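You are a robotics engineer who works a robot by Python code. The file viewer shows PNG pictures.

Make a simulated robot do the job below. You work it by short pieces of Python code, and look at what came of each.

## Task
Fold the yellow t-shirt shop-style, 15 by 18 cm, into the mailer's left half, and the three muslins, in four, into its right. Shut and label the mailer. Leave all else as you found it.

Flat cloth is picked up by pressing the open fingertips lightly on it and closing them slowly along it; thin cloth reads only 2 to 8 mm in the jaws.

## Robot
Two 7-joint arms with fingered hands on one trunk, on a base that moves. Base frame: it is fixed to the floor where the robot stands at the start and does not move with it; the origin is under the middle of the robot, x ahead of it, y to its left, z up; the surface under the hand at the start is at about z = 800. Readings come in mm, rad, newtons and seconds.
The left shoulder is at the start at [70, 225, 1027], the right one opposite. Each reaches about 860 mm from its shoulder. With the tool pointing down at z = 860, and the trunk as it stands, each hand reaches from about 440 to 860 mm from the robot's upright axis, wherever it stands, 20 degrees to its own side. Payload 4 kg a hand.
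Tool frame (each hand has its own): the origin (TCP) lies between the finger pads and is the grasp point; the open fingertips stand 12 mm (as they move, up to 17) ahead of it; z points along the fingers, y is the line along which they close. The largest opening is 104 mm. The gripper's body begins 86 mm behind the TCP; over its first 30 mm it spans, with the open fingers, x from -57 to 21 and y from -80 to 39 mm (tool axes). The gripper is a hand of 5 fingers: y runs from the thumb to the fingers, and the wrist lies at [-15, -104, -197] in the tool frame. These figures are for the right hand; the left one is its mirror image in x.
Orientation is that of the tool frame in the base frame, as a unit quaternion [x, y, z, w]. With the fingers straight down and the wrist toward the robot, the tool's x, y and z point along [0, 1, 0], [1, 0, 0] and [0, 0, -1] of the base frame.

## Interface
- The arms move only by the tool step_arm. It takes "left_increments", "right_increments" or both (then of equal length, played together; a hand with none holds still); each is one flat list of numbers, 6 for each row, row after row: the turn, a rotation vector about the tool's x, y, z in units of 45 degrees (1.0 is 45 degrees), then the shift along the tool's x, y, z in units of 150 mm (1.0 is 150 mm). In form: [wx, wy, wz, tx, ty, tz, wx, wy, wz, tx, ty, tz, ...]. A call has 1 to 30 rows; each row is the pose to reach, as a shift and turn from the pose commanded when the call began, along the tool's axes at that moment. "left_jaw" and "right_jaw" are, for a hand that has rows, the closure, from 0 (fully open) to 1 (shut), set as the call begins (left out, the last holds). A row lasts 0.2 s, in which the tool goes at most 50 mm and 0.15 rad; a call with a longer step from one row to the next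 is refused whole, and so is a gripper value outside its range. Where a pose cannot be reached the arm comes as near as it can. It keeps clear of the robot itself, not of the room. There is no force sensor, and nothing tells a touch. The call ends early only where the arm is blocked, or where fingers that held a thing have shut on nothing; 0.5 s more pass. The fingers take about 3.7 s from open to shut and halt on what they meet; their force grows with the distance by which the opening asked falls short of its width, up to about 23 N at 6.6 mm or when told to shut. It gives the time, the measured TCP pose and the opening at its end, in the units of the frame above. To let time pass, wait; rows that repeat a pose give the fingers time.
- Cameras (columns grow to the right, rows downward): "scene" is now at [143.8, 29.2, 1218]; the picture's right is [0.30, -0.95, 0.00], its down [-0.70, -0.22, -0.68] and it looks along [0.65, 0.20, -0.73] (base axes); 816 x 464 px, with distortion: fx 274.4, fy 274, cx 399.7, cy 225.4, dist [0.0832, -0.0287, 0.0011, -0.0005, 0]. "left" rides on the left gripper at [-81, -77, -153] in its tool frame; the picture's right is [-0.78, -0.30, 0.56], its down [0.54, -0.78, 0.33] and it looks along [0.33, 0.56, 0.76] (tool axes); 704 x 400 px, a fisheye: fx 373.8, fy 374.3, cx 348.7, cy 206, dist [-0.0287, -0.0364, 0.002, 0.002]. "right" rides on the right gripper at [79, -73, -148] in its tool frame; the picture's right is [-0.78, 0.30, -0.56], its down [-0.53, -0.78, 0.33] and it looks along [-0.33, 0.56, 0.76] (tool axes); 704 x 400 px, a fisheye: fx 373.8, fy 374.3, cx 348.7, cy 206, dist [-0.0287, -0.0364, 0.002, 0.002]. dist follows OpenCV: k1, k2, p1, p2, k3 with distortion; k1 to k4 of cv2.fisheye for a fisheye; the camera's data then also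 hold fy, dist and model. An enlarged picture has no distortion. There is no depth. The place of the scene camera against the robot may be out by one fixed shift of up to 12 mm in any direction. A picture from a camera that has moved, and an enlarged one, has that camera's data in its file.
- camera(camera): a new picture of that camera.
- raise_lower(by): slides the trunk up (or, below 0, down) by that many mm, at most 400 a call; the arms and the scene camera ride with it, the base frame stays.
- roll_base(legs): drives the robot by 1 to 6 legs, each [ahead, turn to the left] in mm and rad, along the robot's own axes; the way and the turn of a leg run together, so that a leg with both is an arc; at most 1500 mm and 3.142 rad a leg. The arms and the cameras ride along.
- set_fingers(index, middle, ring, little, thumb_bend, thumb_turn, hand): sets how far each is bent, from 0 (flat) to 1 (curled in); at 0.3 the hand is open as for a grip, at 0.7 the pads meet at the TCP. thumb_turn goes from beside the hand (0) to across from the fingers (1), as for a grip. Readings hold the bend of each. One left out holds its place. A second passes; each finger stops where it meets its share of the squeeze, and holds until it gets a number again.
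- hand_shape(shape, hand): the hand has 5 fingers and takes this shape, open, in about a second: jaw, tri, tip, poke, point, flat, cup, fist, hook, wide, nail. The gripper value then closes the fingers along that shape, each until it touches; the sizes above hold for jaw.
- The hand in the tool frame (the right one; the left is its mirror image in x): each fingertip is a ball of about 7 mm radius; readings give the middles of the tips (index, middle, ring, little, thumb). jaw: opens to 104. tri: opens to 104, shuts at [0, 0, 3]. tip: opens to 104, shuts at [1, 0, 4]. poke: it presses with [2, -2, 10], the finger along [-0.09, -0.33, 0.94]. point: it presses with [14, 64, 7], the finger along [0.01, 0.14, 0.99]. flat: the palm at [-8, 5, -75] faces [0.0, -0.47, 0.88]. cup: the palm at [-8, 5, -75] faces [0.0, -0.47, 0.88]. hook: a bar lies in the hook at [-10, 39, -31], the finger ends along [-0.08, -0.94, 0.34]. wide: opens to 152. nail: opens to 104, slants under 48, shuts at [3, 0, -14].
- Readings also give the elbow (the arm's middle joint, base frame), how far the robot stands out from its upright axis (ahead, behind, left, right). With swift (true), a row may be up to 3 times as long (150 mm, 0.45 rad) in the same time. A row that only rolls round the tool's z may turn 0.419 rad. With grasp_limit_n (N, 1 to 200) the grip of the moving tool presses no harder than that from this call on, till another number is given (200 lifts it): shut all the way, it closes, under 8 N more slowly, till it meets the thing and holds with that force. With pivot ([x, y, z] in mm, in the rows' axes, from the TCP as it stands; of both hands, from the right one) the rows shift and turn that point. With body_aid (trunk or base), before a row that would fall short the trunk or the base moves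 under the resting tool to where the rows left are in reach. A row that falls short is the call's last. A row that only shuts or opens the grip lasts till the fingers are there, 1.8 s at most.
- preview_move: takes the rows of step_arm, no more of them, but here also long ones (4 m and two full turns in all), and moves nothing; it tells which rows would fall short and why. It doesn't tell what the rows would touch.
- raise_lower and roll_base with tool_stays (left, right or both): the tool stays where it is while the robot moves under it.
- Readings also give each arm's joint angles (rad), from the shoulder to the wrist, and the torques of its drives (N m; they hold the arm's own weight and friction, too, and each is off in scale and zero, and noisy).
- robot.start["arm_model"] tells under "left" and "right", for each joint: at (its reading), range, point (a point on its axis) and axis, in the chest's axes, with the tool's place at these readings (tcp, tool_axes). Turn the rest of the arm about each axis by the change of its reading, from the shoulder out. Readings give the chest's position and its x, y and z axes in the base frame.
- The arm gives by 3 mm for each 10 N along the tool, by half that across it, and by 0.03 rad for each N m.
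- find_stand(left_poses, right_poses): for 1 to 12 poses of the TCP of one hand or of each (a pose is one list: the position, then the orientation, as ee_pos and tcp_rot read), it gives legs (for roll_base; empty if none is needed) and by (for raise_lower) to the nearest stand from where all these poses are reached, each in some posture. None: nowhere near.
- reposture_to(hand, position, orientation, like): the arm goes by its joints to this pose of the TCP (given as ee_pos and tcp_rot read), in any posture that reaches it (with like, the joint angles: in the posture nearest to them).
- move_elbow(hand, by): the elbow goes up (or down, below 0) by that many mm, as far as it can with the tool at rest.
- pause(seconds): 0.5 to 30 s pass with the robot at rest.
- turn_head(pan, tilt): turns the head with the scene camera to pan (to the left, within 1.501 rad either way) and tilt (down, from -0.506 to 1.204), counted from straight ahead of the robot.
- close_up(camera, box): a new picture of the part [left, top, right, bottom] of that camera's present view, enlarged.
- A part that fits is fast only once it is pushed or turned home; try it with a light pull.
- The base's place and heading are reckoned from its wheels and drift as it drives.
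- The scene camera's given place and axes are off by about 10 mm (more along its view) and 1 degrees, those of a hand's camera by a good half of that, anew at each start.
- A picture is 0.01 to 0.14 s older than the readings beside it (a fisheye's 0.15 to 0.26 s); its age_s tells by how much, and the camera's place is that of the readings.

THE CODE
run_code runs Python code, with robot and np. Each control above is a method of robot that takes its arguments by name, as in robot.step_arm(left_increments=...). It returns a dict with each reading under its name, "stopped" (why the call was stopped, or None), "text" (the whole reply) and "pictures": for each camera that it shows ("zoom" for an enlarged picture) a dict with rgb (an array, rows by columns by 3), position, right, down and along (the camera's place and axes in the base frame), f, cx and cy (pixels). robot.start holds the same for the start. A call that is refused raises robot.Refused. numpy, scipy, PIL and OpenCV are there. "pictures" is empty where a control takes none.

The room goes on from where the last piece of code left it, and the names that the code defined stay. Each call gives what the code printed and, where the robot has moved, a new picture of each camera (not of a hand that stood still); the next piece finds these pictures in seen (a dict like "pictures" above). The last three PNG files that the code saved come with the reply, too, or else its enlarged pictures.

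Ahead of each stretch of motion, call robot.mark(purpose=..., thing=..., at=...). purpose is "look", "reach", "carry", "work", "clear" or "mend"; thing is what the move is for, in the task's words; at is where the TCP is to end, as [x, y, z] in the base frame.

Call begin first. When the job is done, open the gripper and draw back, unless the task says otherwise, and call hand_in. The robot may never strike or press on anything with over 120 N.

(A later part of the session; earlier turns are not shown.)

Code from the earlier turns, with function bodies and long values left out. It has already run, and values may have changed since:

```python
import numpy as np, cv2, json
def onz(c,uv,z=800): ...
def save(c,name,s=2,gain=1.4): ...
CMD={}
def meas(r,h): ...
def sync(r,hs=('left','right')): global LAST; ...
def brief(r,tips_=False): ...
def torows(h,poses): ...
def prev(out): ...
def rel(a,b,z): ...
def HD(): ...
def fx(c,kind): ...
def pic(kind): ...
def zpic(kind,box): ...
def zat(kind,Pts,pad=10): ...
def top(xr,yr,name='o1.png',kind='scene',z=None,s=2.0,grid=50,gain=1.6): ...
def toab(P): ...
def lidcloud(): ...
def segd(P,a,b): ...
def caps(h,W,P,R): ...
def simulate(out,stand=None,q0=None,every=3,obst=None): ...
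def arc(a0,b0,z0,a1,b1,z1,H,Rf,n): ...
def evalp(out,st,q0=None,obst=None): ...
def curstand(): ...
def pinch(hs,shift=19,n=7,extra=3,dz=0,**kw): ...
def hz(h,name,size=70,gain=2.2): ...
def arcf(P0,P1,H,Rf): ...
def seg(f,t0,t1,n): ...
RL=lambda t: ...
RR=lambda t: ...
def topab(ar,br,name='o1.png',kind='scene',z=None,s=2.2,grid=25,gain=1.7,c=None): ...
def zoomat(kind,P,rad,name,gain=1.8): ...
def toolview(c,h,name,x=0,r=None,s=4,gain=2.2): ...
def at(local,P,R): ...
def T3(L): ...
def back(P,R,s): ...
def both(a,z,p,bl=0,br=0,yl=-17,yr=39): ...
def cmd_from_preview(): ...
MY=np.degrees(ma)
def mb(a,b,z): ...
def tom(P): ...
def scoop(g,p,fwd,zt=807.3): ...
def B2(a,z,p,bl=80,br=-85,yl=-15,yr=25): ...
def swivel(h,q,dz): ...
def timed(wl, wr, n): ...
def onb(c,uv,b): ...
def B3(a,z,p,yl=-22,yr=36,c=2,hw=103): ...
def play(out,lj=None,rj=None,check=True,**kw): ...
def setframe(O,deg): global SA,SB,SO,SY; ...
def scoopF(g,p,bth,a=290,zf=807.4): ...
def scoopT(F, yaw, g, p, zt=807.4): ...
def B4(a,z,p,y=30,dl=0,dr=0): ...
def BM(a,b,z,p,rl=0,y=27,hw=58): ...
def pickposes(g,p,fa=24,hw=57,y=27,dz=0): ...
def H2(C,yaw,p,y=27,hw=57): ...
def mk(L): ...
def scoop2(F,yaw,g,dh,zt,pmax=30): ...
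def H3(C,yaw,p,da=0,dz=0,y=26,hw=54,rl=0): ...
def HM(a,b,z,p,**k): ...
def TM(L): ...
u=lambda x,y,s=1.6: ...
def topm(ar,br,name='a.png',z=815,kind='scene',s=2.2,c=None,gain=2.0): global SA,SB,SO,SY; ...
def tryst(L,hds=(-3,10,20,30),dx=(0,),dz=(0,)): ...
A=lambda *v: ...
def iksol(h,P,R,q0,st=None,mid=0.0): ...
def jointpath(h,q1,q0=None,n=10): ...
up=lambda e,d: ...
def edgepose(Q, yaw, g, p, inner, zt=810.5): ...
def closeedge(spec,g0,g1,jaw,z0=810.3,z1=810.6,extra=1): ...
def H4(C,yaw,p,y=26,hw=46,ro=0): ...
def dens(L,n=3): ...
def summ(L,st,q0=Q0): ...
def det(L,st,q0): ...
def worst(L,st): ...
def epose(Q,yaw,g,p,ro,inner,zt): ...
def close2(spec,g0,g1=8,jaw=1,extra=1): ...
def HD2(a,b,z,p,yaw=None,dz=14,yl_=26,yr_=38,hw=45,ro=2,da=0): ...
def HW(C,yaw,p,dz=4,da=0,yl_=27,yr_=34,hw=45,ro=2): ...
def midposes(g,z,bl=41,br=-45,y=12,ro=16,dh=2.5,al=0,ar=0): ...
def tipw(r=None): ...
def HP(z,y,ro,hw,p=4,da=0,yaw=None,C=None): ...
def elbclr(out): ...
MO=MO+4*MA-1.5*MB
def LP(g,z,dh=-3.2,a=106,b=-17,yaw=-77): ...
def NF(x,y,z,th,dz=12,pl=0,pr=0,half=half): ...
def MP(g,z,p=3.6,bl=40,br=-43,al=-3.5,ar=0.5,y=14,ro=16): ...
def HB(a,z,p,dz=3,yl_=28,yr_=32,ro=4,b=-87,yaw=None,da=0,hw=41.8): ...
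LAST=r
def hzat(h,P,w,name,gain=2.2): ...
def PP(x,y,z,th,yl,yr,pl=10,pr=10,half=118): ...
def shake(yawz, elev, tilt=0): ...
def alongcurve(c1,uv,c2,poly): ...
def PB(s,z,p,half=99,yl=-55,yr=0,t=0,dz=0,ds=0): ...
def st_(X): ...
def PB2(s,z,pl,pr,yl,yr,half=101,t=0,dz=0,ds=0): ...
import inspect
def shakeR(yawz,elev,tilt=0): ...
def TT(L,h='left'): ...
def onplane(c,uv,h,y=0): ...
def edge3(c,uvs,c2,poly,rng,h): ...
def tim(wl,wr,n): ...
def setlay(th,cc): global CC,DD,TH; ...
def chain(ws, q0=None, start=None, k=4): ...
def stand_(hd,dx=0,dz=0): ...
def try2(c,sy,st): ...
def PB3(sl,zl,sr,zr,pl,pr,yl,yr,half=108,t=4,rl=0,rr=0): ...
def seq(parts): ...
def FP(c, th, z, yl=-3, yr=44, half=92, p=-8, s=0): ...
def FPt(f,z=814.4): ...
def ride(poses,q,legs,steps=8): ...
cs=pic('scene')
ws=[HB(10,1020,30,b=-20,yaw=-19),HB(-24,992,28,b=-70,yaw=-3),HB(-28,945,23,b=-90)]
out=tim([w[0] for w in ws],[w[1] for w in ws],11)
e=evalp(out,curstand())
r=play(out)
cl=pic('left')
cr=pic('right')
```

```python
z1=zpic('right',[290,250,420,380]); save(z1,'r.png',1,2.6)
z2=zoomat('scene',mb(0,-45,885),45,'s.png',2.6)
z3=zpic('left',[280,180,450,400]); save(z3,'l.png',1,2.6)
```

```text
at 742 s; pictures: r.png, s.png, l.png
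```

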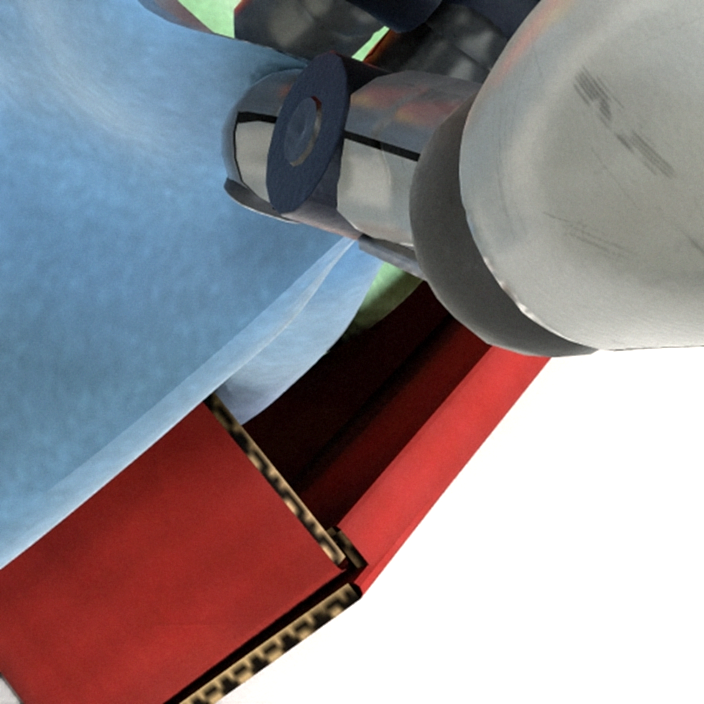

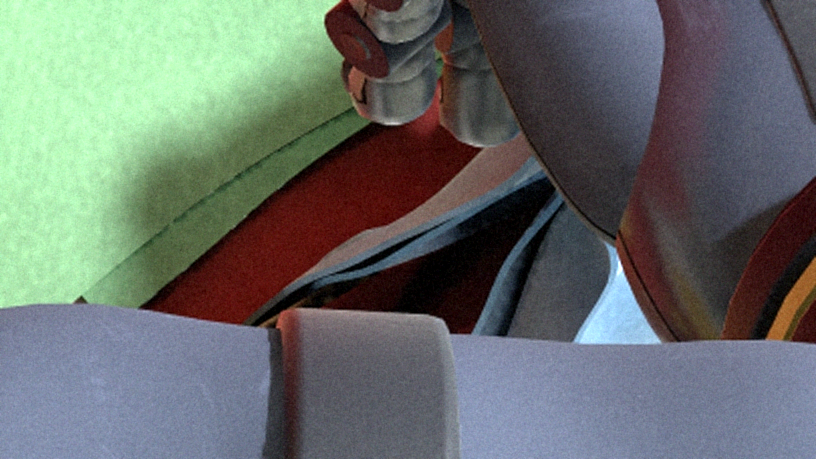

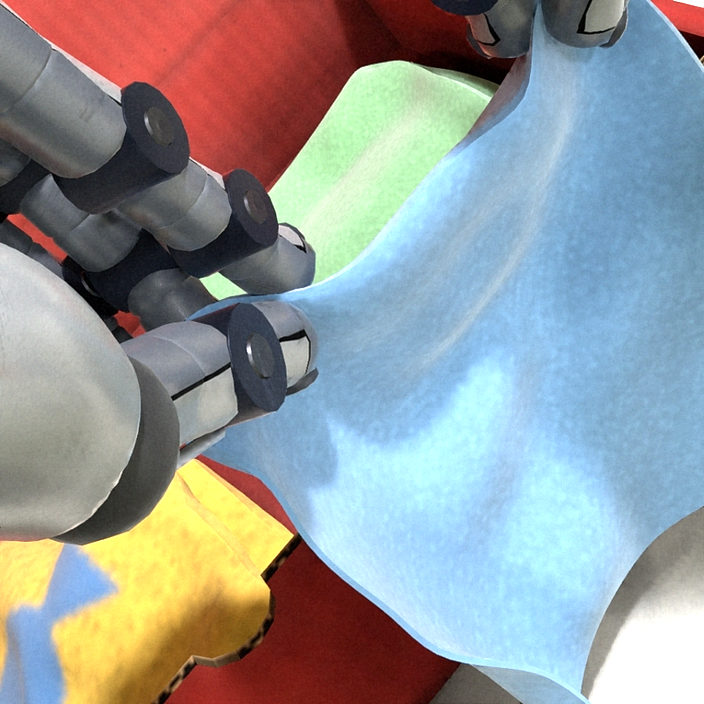

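```python
for yw,p in [(-3,18),(-6,20),(0,14)]:
    ws=[HB(-30,985,22,b=-86,yaw=1),HB(-40,1022,21,b=-80,yaw=yw),HB(-58,1005,p,b=-80,yaw=yw),HB(-56,960,p,b=-84,yaw=yw),HB(-40,945,p+2,b=-88,yaw=yw+3)]
    out=tim([w[0] for w in ws],[w[1] for w in ws],14); e=evalp(out,curstand()); print(len(out['left']),e[:2]); print(prev(out)[:60])
```

```text
14 ({'left': [0, (0.14, 6), (65, 'fing-lid')], 'right': [0, (0.59, 5), (63, 'fing-lid')]}, (33, 'cam-cam'))
every row is in reach
left fingertips at the last pose, as n
14 ({'left': [0, (0.16, 2), (65, 'fing-lid')], 'right': [0, (0.59, 5), (63, 'fing-lid')]}, (37, 'cam-cam'))
every row is in reach
left fingertips at the last pose, as n
14 ({'left': [0, (0.09, 6), (65, 'fing-lid')], 'right': [0, (0.59, 5), (63, 'fing-lid')]}, (23, 'cam-cam'))
every row is in reach
left fingertips at the last pose, as n
at 742 s; pictures: scene
```

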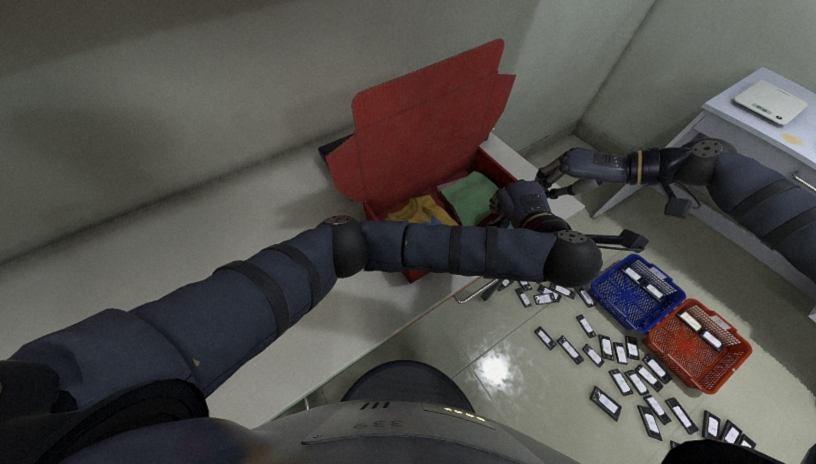

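```python
ws=[HB(-40,985,22,b=-86,yaw=0),HB(-60,1018,19,b=-82,yaw=-3),HB(-62,985,18,b=-84,yaw=-3),HB(-52,950,19,b=-88,yaw=0)]
out=tim([w[0] for w in ws],[w[1] for w in ws],14); e=evalp(out,curstand()); print(len(out['left']),e[:2])
robot.mark(purpose='mend',thing='blue muslin: bring both halves in front of the mailer wall',at=[float(v) for v in mb(-52,-88,950).round()])
r=play(out)
cl=pic('left'); save(cl,'l.png',2,2.0); cr=pic('right'); save(cr,'r.png',2,2.0); zs=zoomat('scene',mb(-10,-45,885),70,'s.png',2.2)
```

```text
14 ({'left': [0, (0.12, 6), (66, 'fing-lid')], 'right': [0, (0.59, 5), (63, 'fing-lid')]}, (33, 'cam-cam'))
t=745.3 stopped=None base=[110.6, 468.9, -0.552] chest z=1236.7
 left: [403.2  57.5 951.8] err [-0.2 -0.8  0.3] rot err 0.1 w=0.0 q=[ 1.08 -0.23 -1.6   1.56  0.11 -1.78  1.7 ] elbow=[475.0, 396.0, 1088.0]
 right: [403.5 -24.8 948.4] err [ 0.1  0.5 -0.1] rot err 0.2 w=0.0 q=[ 0.83  1.2  -1.04  1.66  2.2  -0.83 -1.12] elbow=[-18.0, -71.0, 1153.0]
  >> left joints allow a turn about the tool's z of: [1.745, -0.175] | right joints allow a turn about the tool's z of: [0.524, -2.443]
at 746 s; pictures: scene, right, left, l.png, r.png, s.png
```

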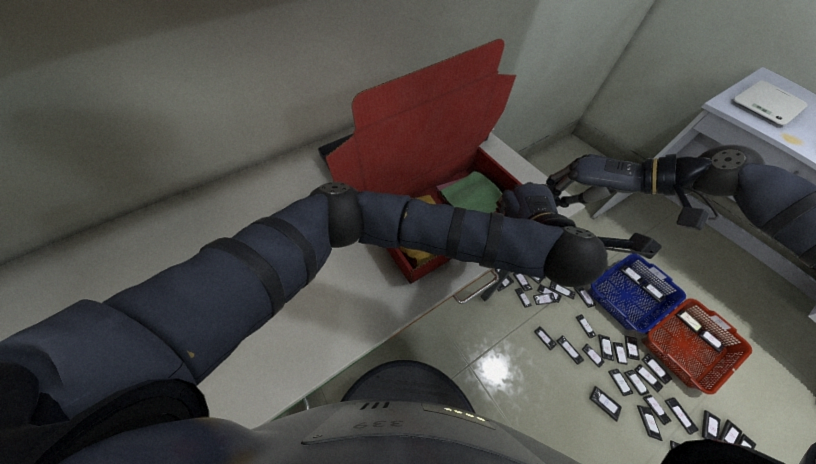

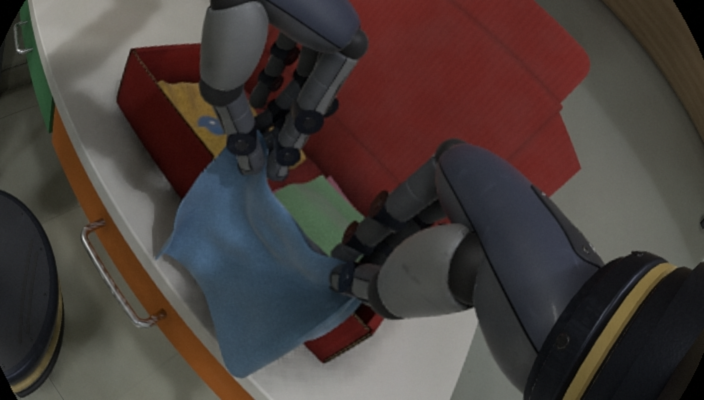

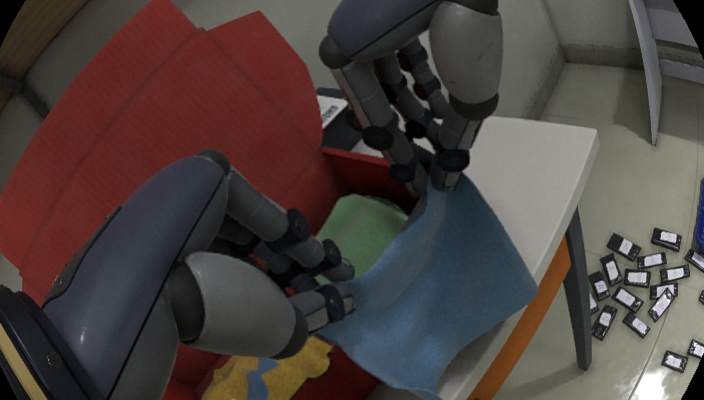

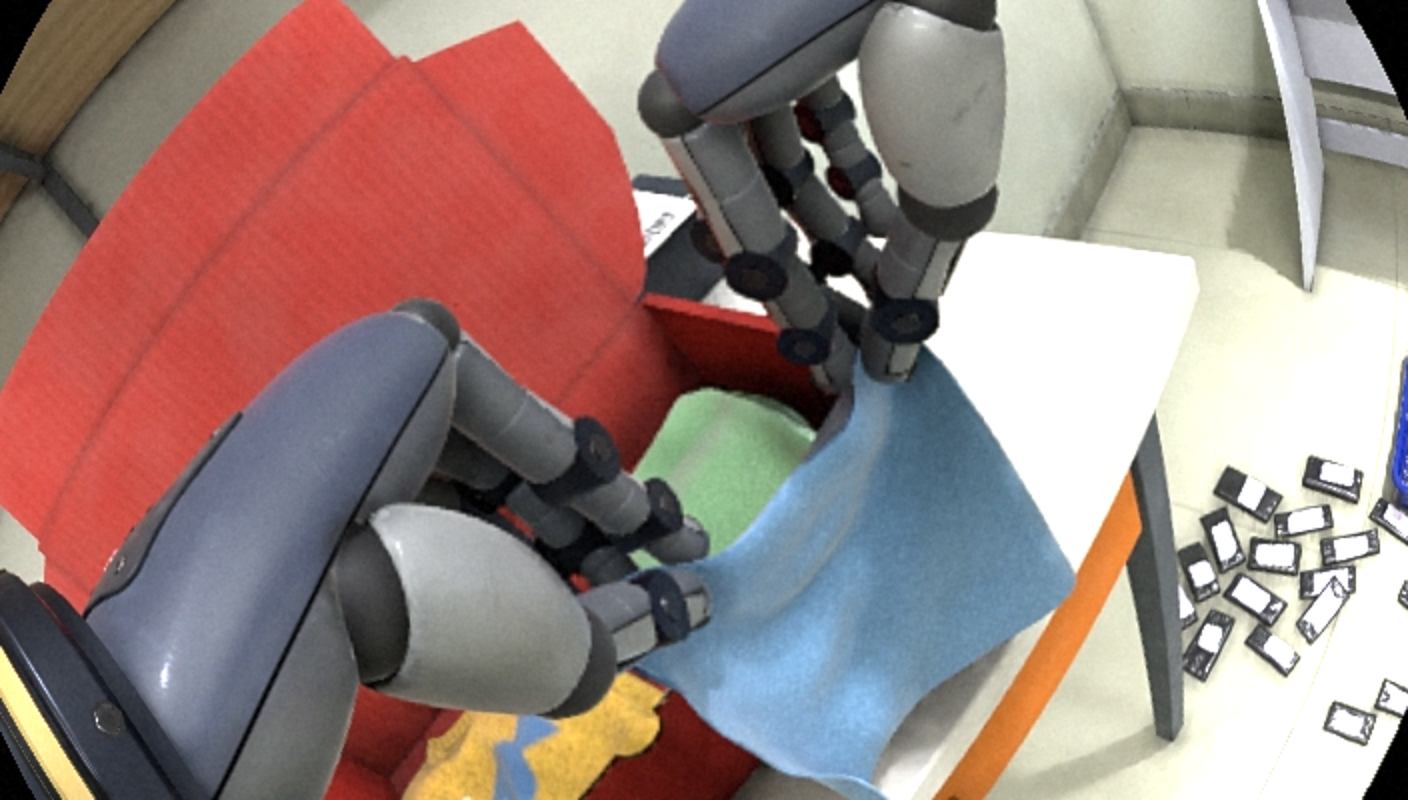

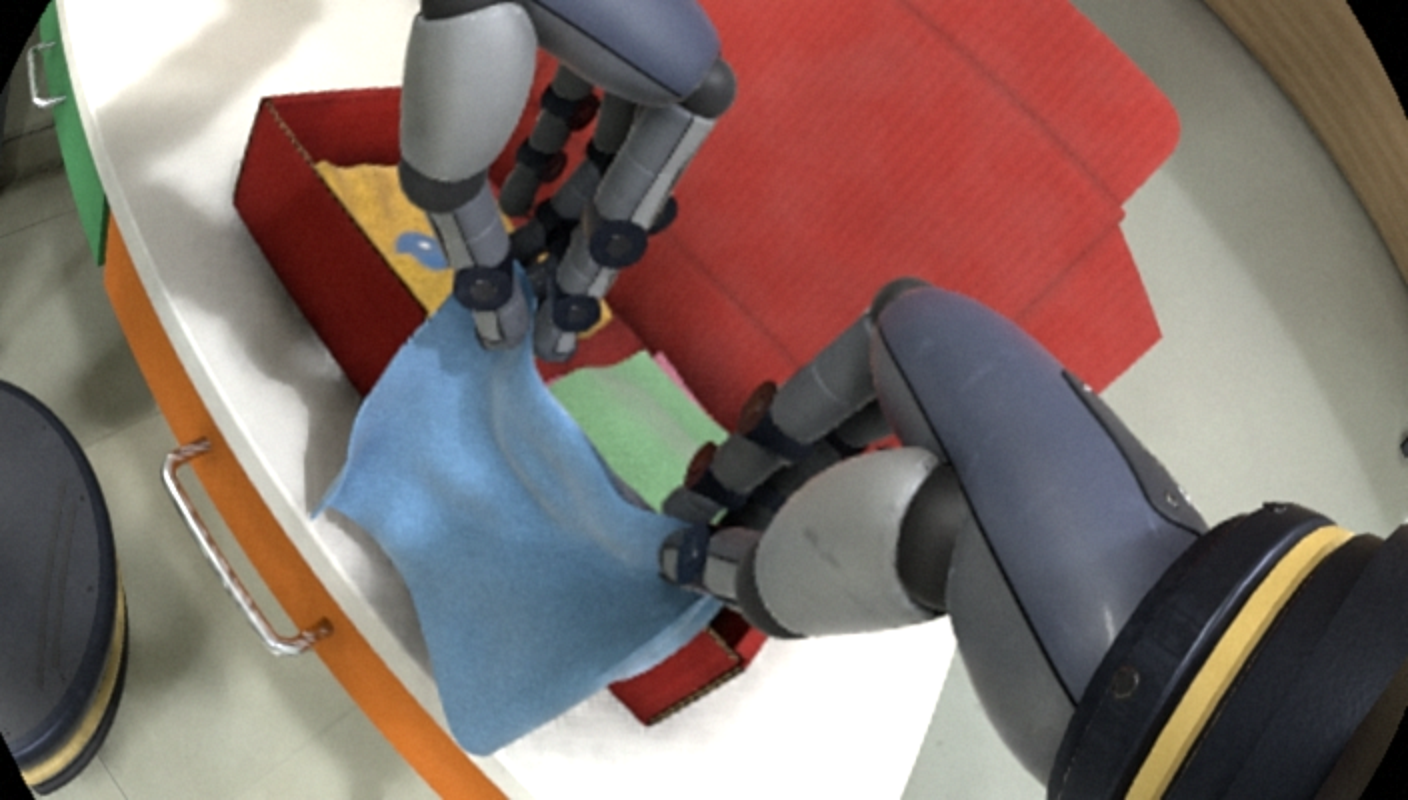

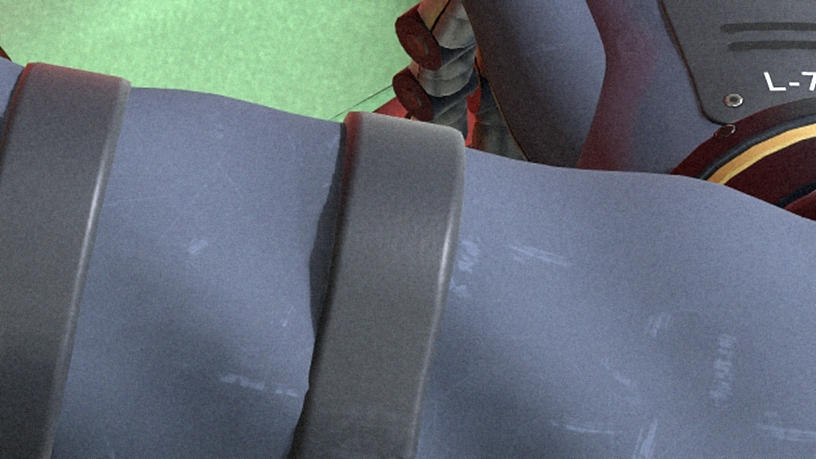

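```python
ws=[HB(-24,944,21,b=-89,yaw=3),HB(20,934,21,b=-90),HB(68,916,18,b=-90),HB(112,895,15,b=-90)]
out=tim([w[0] for w in ws],[w[1] for w in ws],12); e=evalp(out,curstand()); print(len(out['left']),e[:2])
robot.mark(purpose='carry',thing='blue muslin: onto the stack in the right half',at=[float(v) for v in mb(146,-90,858).round()])
r=play(out)
cl=pic('left'); save(cl,'l.png',2,2.0); cr=pic('right'); save(cr,'r.png',2,2.0); zs=zoomat('scene',mb(80,-85,860),120,'s.png',2.0)
```

```text
12 ({'left': [0, (0.18, 2), (56, 'palm-lid')], 'right': [0, (0.66, 5), (31, 'fing-lid')]}, (26, 'cam-cam'))
t=748.5 stopped=None base=[110.6, 468.9, -0.552] chest z=1235.9
 left: [563.4  72.4 897.3] err [ 0.4 -1.1  0.8] rot err 0.1 w=0.0 q=[ 1.1   0.   -1.53  1.38  0.18 -1.45  1.64] elbow=[527.0, 453.0, 1086.0]
 right: [571.1  -8.9 893.3] err [ 0.7  0.8 -0.2] rot err 0.3 w=0.0 q=[ 1.07  0.6  -1.17  0.98  2.04 -1.   -1.18] elbow=[174.0, -37.0, 1107.0]
  >> left joints allow a turn about the tool's z of: [1.396, -0.698] | right joints allow a turn about the tool's z of: [0.524, -0.524]
at 748 s; pictures: scene, right, left, l.png, r.png, s.png
```

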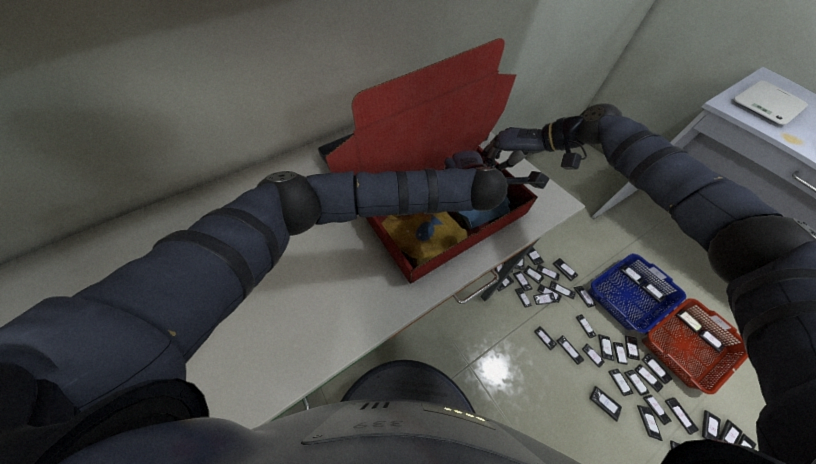

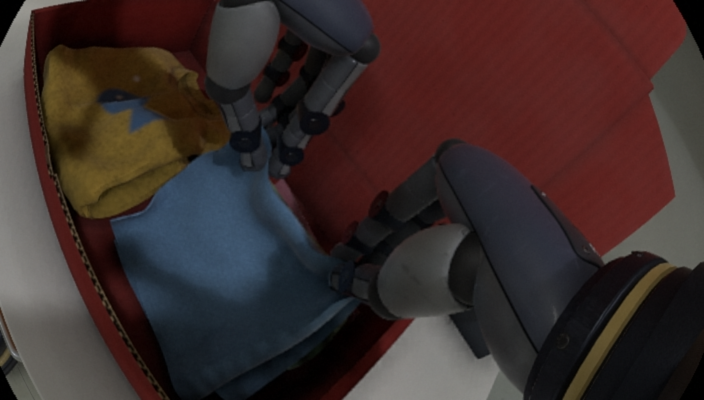

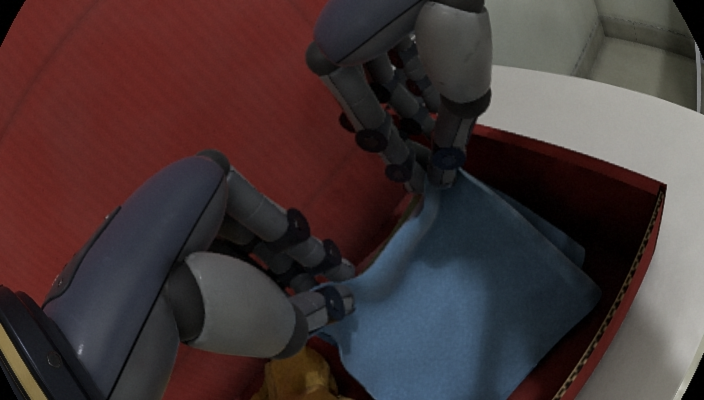

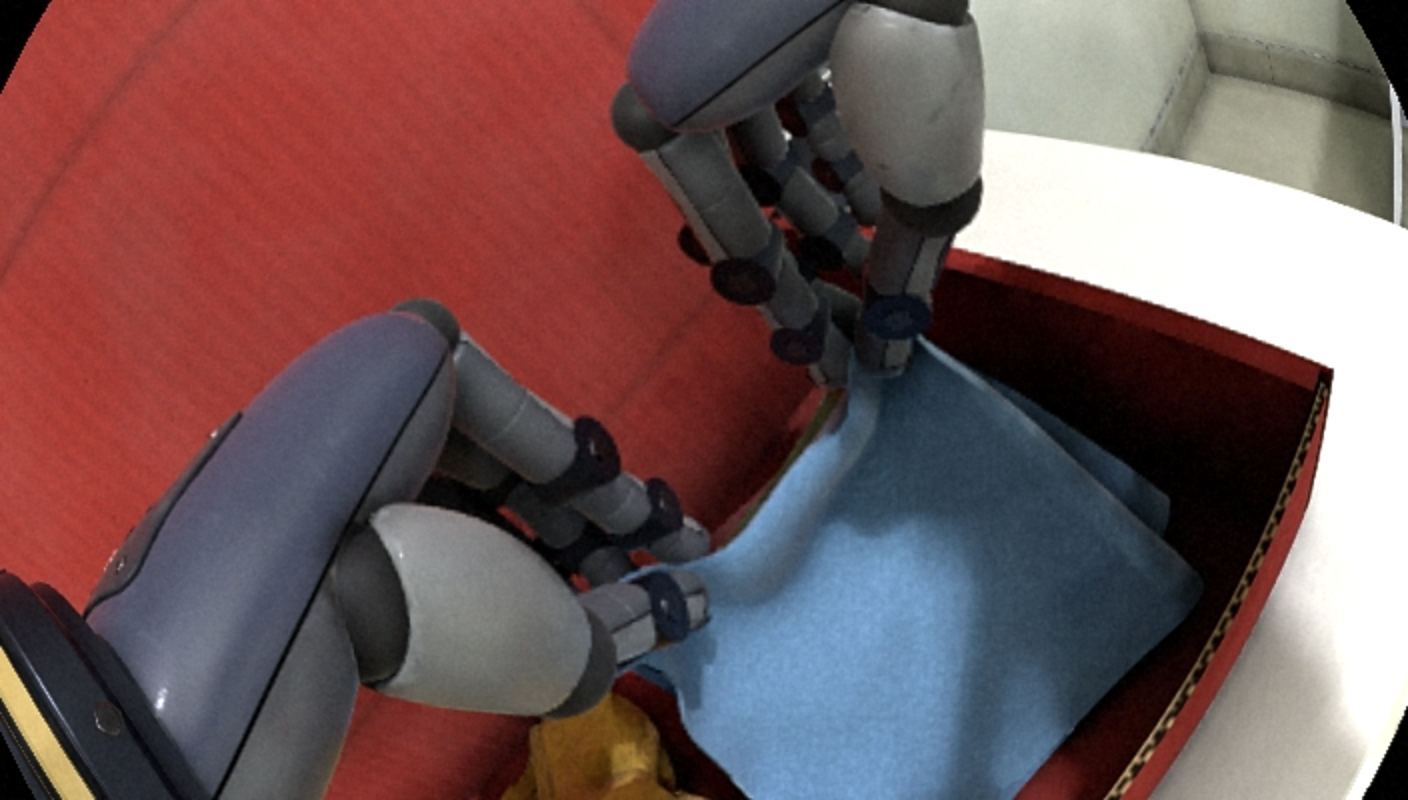

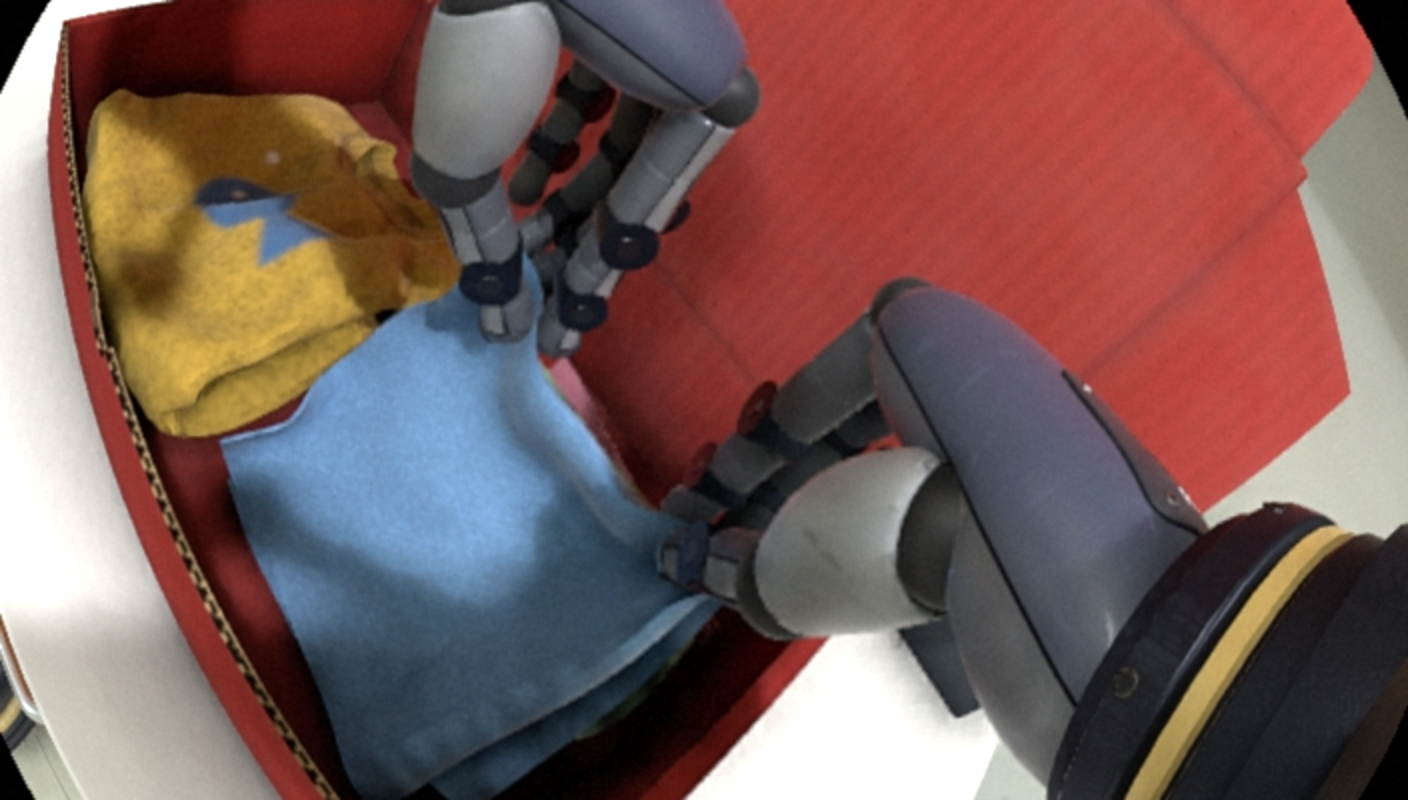

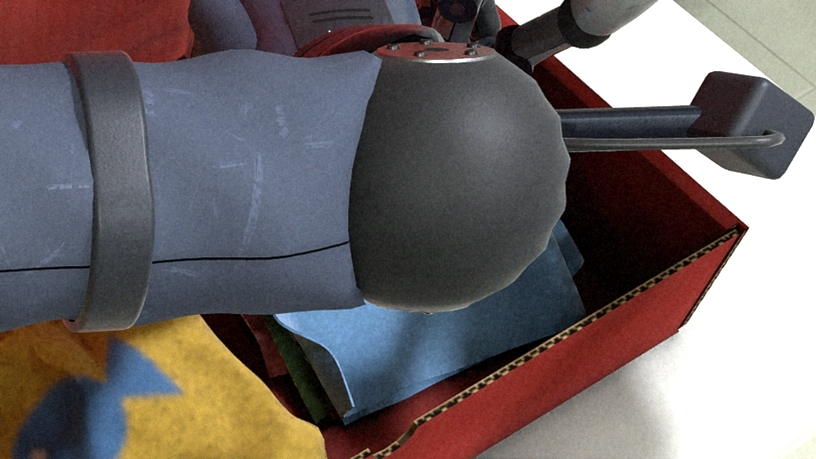

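```python
ws=[HB(134,875,13,b=-88),HB(146,855,12,b=-86)]
out=tim([w[0] for w in ws],[w[1] for w in ws],5); e=evalp(out,curstand()); print(len(out['left']),e[:2])
r=play(out)
cl=pic('left'); save(cl,'l.png',2,2.2); cr=pic('right'); save(cr,'r.png',2,2.2)
```

```text
5 ({'left': [0, (0.41, 2), (19, 'palm-lid')], 'right': [0, (0.66, 4), (18, 'palm-lid')]}, (19, 'cam-cam'))
t=749.8 stopped=None base=[110.6, 468.9, -0.552] chest z=1235.9
 left: [596.7  79.8 857.1] err [ 0.4 -1.3  0.6] rot err 0.2 w=0.0 q=[ 1.06  0.04 -1.52  1.26  0.2  -1.3   1.6 ] elbow=[527.0, 465.0, 1074.0]
 right: [604.4  -0.8 853. ] err [ 0.6  1.4 -0.5] rot err 0.3 w=0.0 q=[ 1.09  0.4  -1.17  0.69  2.01 -1.03 -1.29] elbow=[227.0, -1.0, 1098.0]
  >> left joints allow a turn about the tool's z of: [1.222, -0.873] | right joints allow a turn about the tool's z of: [0.524, -0.175]
at 750 s; pictures: scene, right, left, l.png, r.png
```

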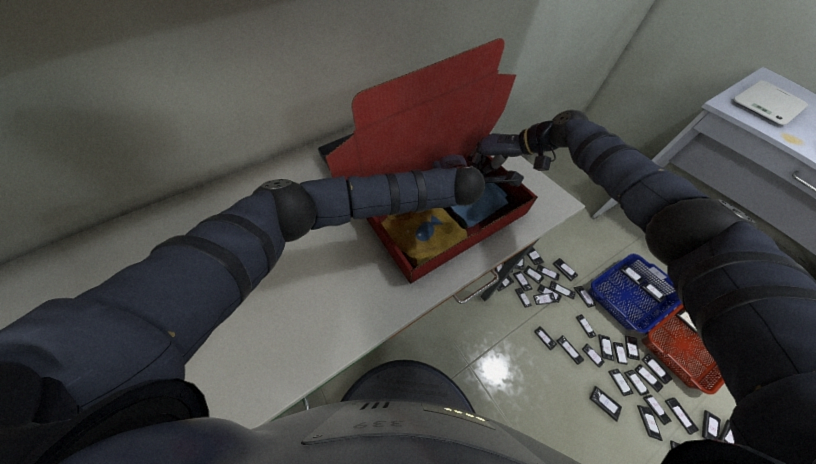

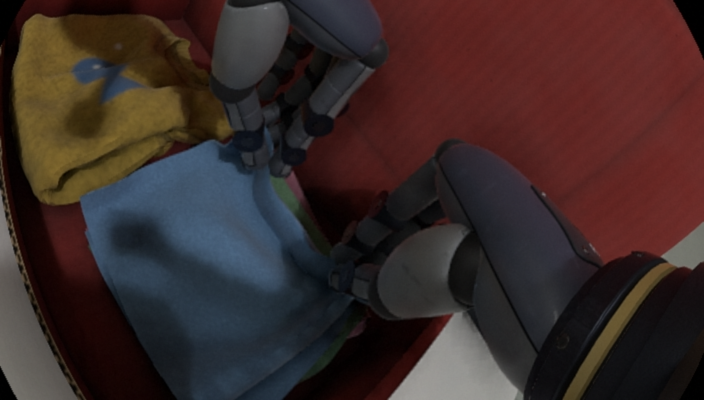

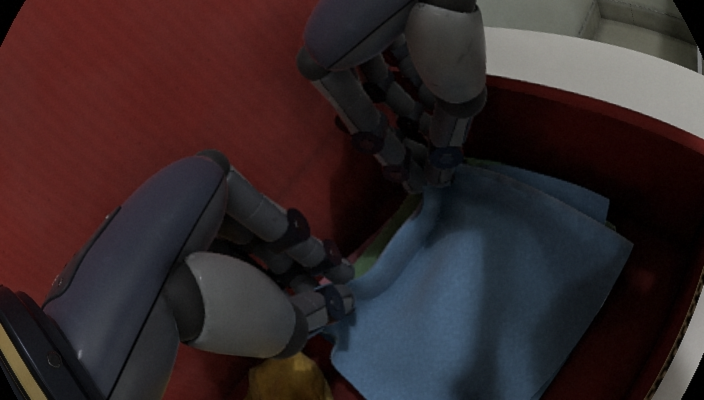

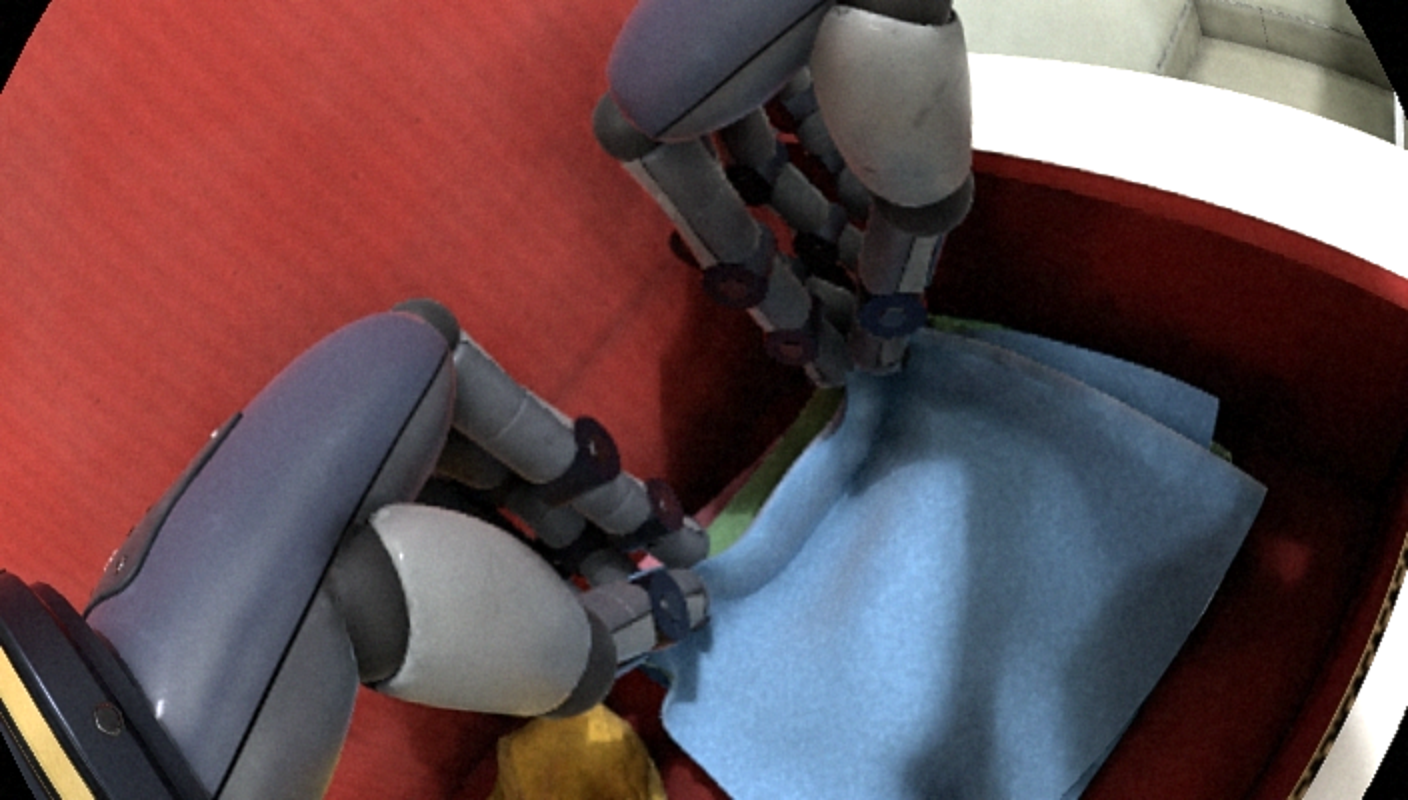

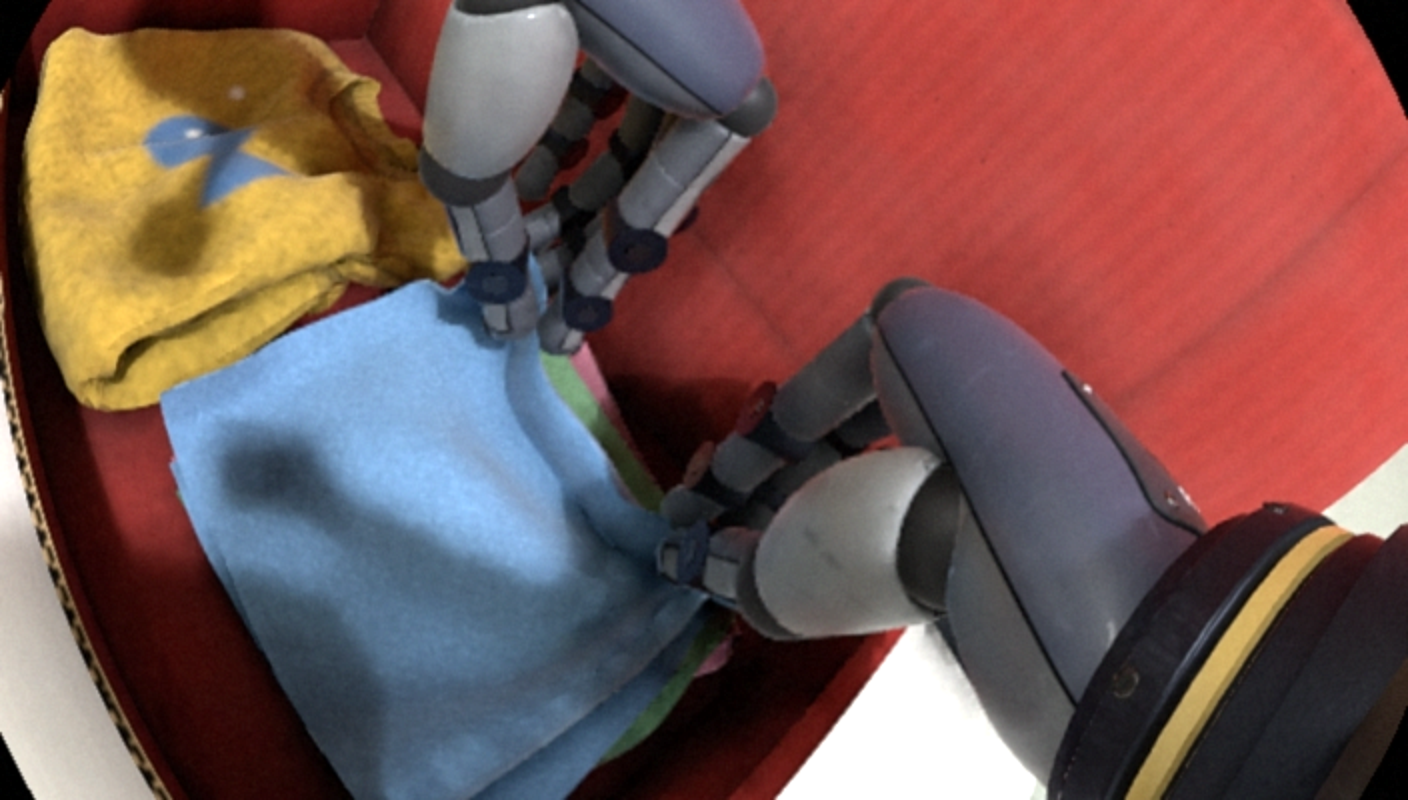

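```python
robot.mark(purpose='clear',thing='blue muslin: let go in the mailer',at=[float(v) for v in mb(102,-87,952).round()])
hold=HB(147,856,12,b=-86); ws=[HB(146,890,12,b=-87),HB(102,952,22)]
keep=dict(CMD); CMD['left'],CMD['right']=hold
o=tim([w[0] for w in ws],[w[1] for w in ws],8); CMD.update(keep)
out={'left':[hold[0]]*4+o['left'],'right':[hold[1]]*4+o['right']}
r=play(out,lj=0.76,rj=0.76)
cl=pic('left'); save(cl,'l.png',2,2.2); cr=pic('right'); save(cr,'r.png',2,2.2)
```

```text
t=752.6 stopped=None base=[110.6, 468.9, -0.552] chest z=1236.0
 left: [552.9  75.6 953. ] err [ 0.2  0.1 -0.5] rot err 0.3 w=26.2 q=[ 1.15  0.01 -1.53  1.52  0.12 -1.59  1.65] elbow=[535.0, 451.0, 1102.0]
 right: [560.   -7.2 950.1] err [-0.1  0.6 -0.4] rot err 0.2 w=26.2 q=[ 1.06  0.71 -1.1   1.14  2.12 -0.99 -1.16] elbow=[143.0, -52.0, 1116.0]
  >> left joints allow a turn about the tool's z of: [1.571, -0.873] | right joints allow a turn about the tool's z of: [0.524, -0.873]
at 753 s; pictures: scene, right, left, l.png, r.png
```

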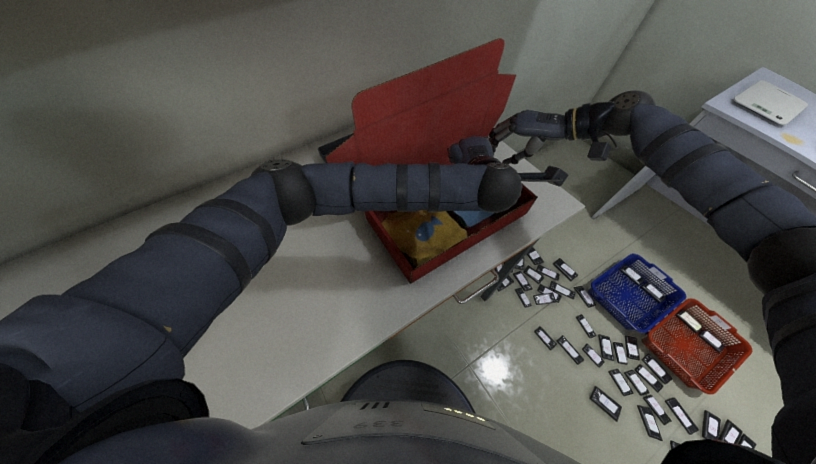

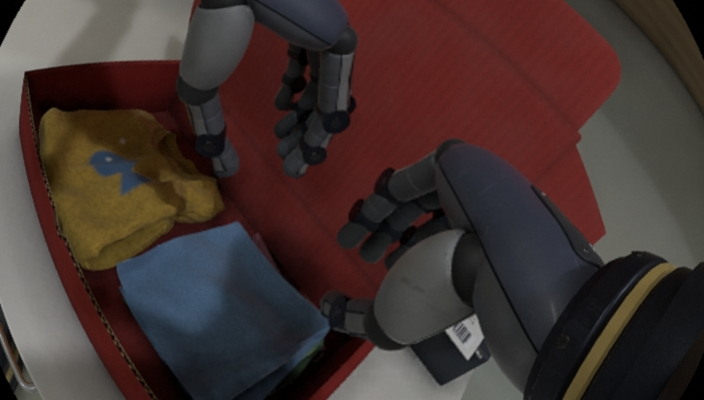

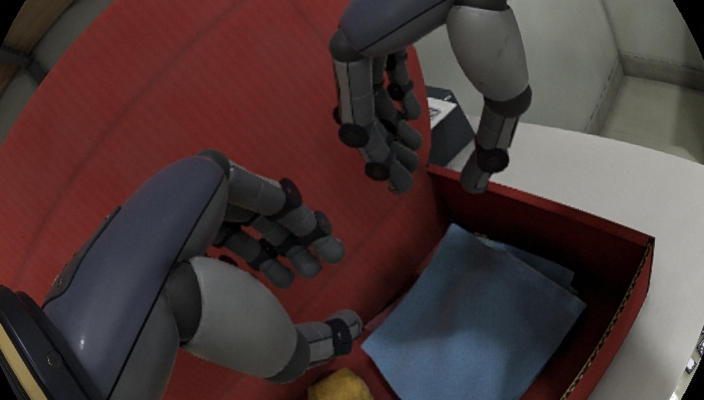

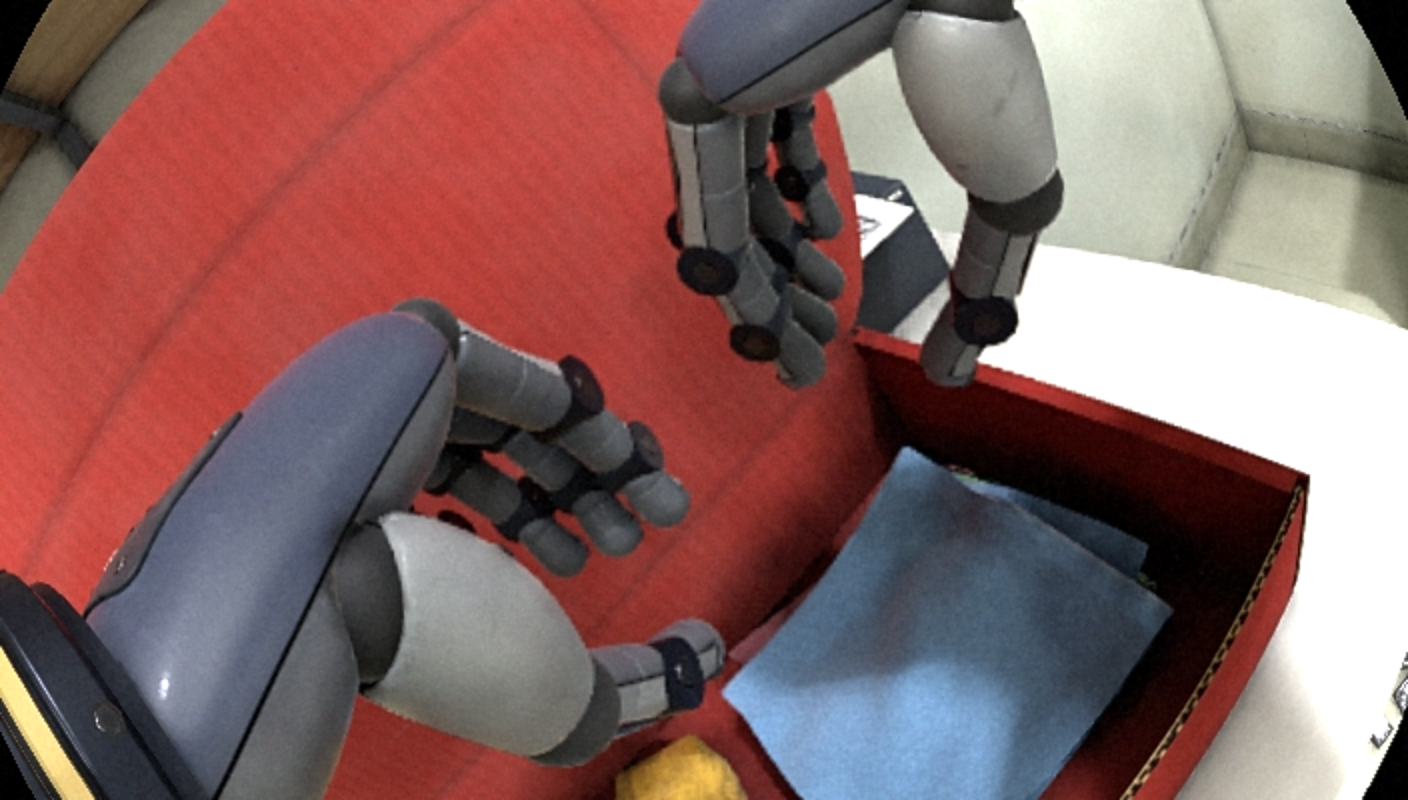

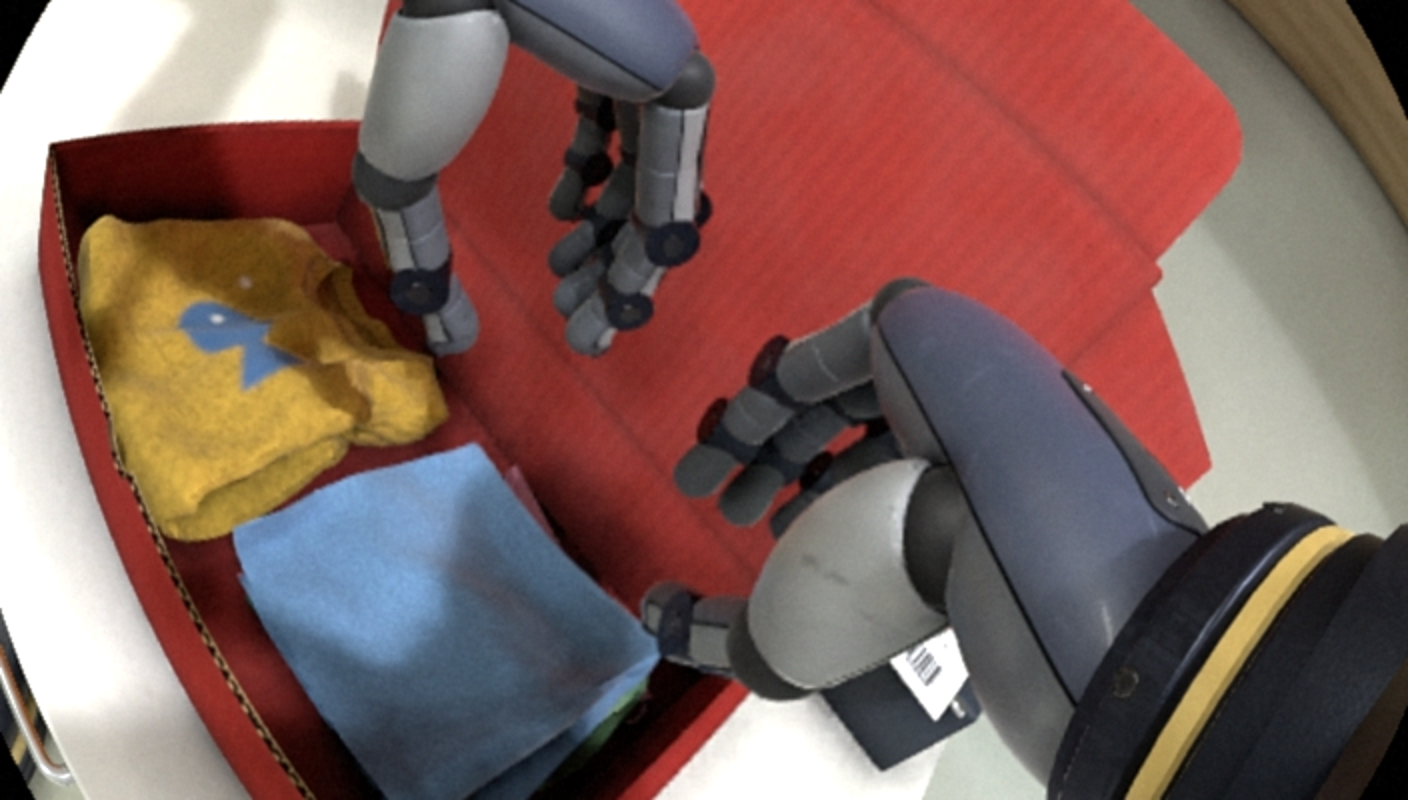

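```python
cs=pic('scene')
for uv in [(495,290),(520,300),(545,337),(570,350),(604,402),(650,425),(695,435),(592,288),(700,393),(560,310),(400,361)]:
    print(uv,np.round(onz(cs,uv,0)))
print('base top',np.round(onz(cs,(400,361),250)),np.round(onz(cs,(400,361),300)))
for k in LAST:
    if k not in('pictures','text'): print(k,LAST[k])
c=topm((-20,230),(-200,200),'r.png',z=835,kind='right',s=2.4,gain=2.4)
c=topm((-20,230),(-200,200),'l.png',z=845,kind='left',s=2.4,gain=2.4)
```

```text
(495, 290) [[ 459. -238.    0.]]
(520, 300) [[ 363. -318.    0.]]
(545, 337) [[ 176. -306.    0.]]
(570, 350) [[  86. -367.    0.]]
(604, 402) [[-119. -344.    0.]]
(650, 425) [[-250. -444.    0.]]
(695, 435) [[-349. -573.    0.]]
(592, 288) [[ 257. -683.    0.]]
(700, 393) [[-264. -723.    0.]]
(560, 310) [[ 240. -459.    0.]]
(400, 361) [[382. 355.   0.]]
base top [[355. 364. 250.]] [[350. 366. 300.]]
stopped None
time_s 752.6
left_ee_pos [552.9, 75.6, 953.0]
left_tcp_rot [0.822, 0.536, 0.078, 0.176]
left_width 26.2
left_shape jaw
left_bend [0.6, 0.61, 0.6, 0.61, 0.6, 1.0]
left_fingertips [[-6.0, 18.6, 3.8], [11.1, 18.9, 5.0], [26.4, 20.1, -0.1], [42.3, 22.4, -12.3], [0.2, -20.4, 2.8]]
left_joint angles [1.15, 0.012, -1.534, 1.518, 0.12, -1.59, 1.646]
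left_joint torques [15.13, -3.81, 7.53, 2.12, -0.8, 0.09, -0.01]
left_elbow [535.0, 451.0, 1102.0]
right_ee_pos [560.0, -7.2, 950.1]
right_tcp_rot [0.431, 0.881, 0.187, 0.053]
right_width 26.2
right_shape jaw
right_bend [0.61, 0.6, 0.6, 0.6, 0.6, 1.0]
right_fingertips [[5.1, 20.0, 4.1], [-10.6, 20.5, 4.6], [-27.4, 20.0, 0.7], [-42.4, 22.2, -11.9], [-0.2, -20.2, 3.0]]
right_joint angles [1.059, 0.707, -1.096, 1.141, 2.122, -0.991, -1.164]
right_joint torques [19.23, 3.36, 6.61, 2.48, 0.92, 0.33, 0.11]
right_elbow [143.0, -52.0, 1116.0]
left joints allow a turn about the tool's z of [1.571, -0.873]
right joints allow a turn about the tool's z of [0.524, -0.873]
trunk travel left (down, up) [-732.0, 208.0]
robot x, y, heading [110.6, 468.9, -0.552]
stands out [700.0, 270.0, 310.0, 500.0]
chest position [108.8, 469.1, 1236.0]
chest axes [[0.8502, -0.5264, -0.0002], [0.5264, 0.8502, 0.0002], [0.0001, -0.0003, 1.0]]
head pan, tilt [0.099, 1.0]
at 753 s; pictures: r.png, l.png
```

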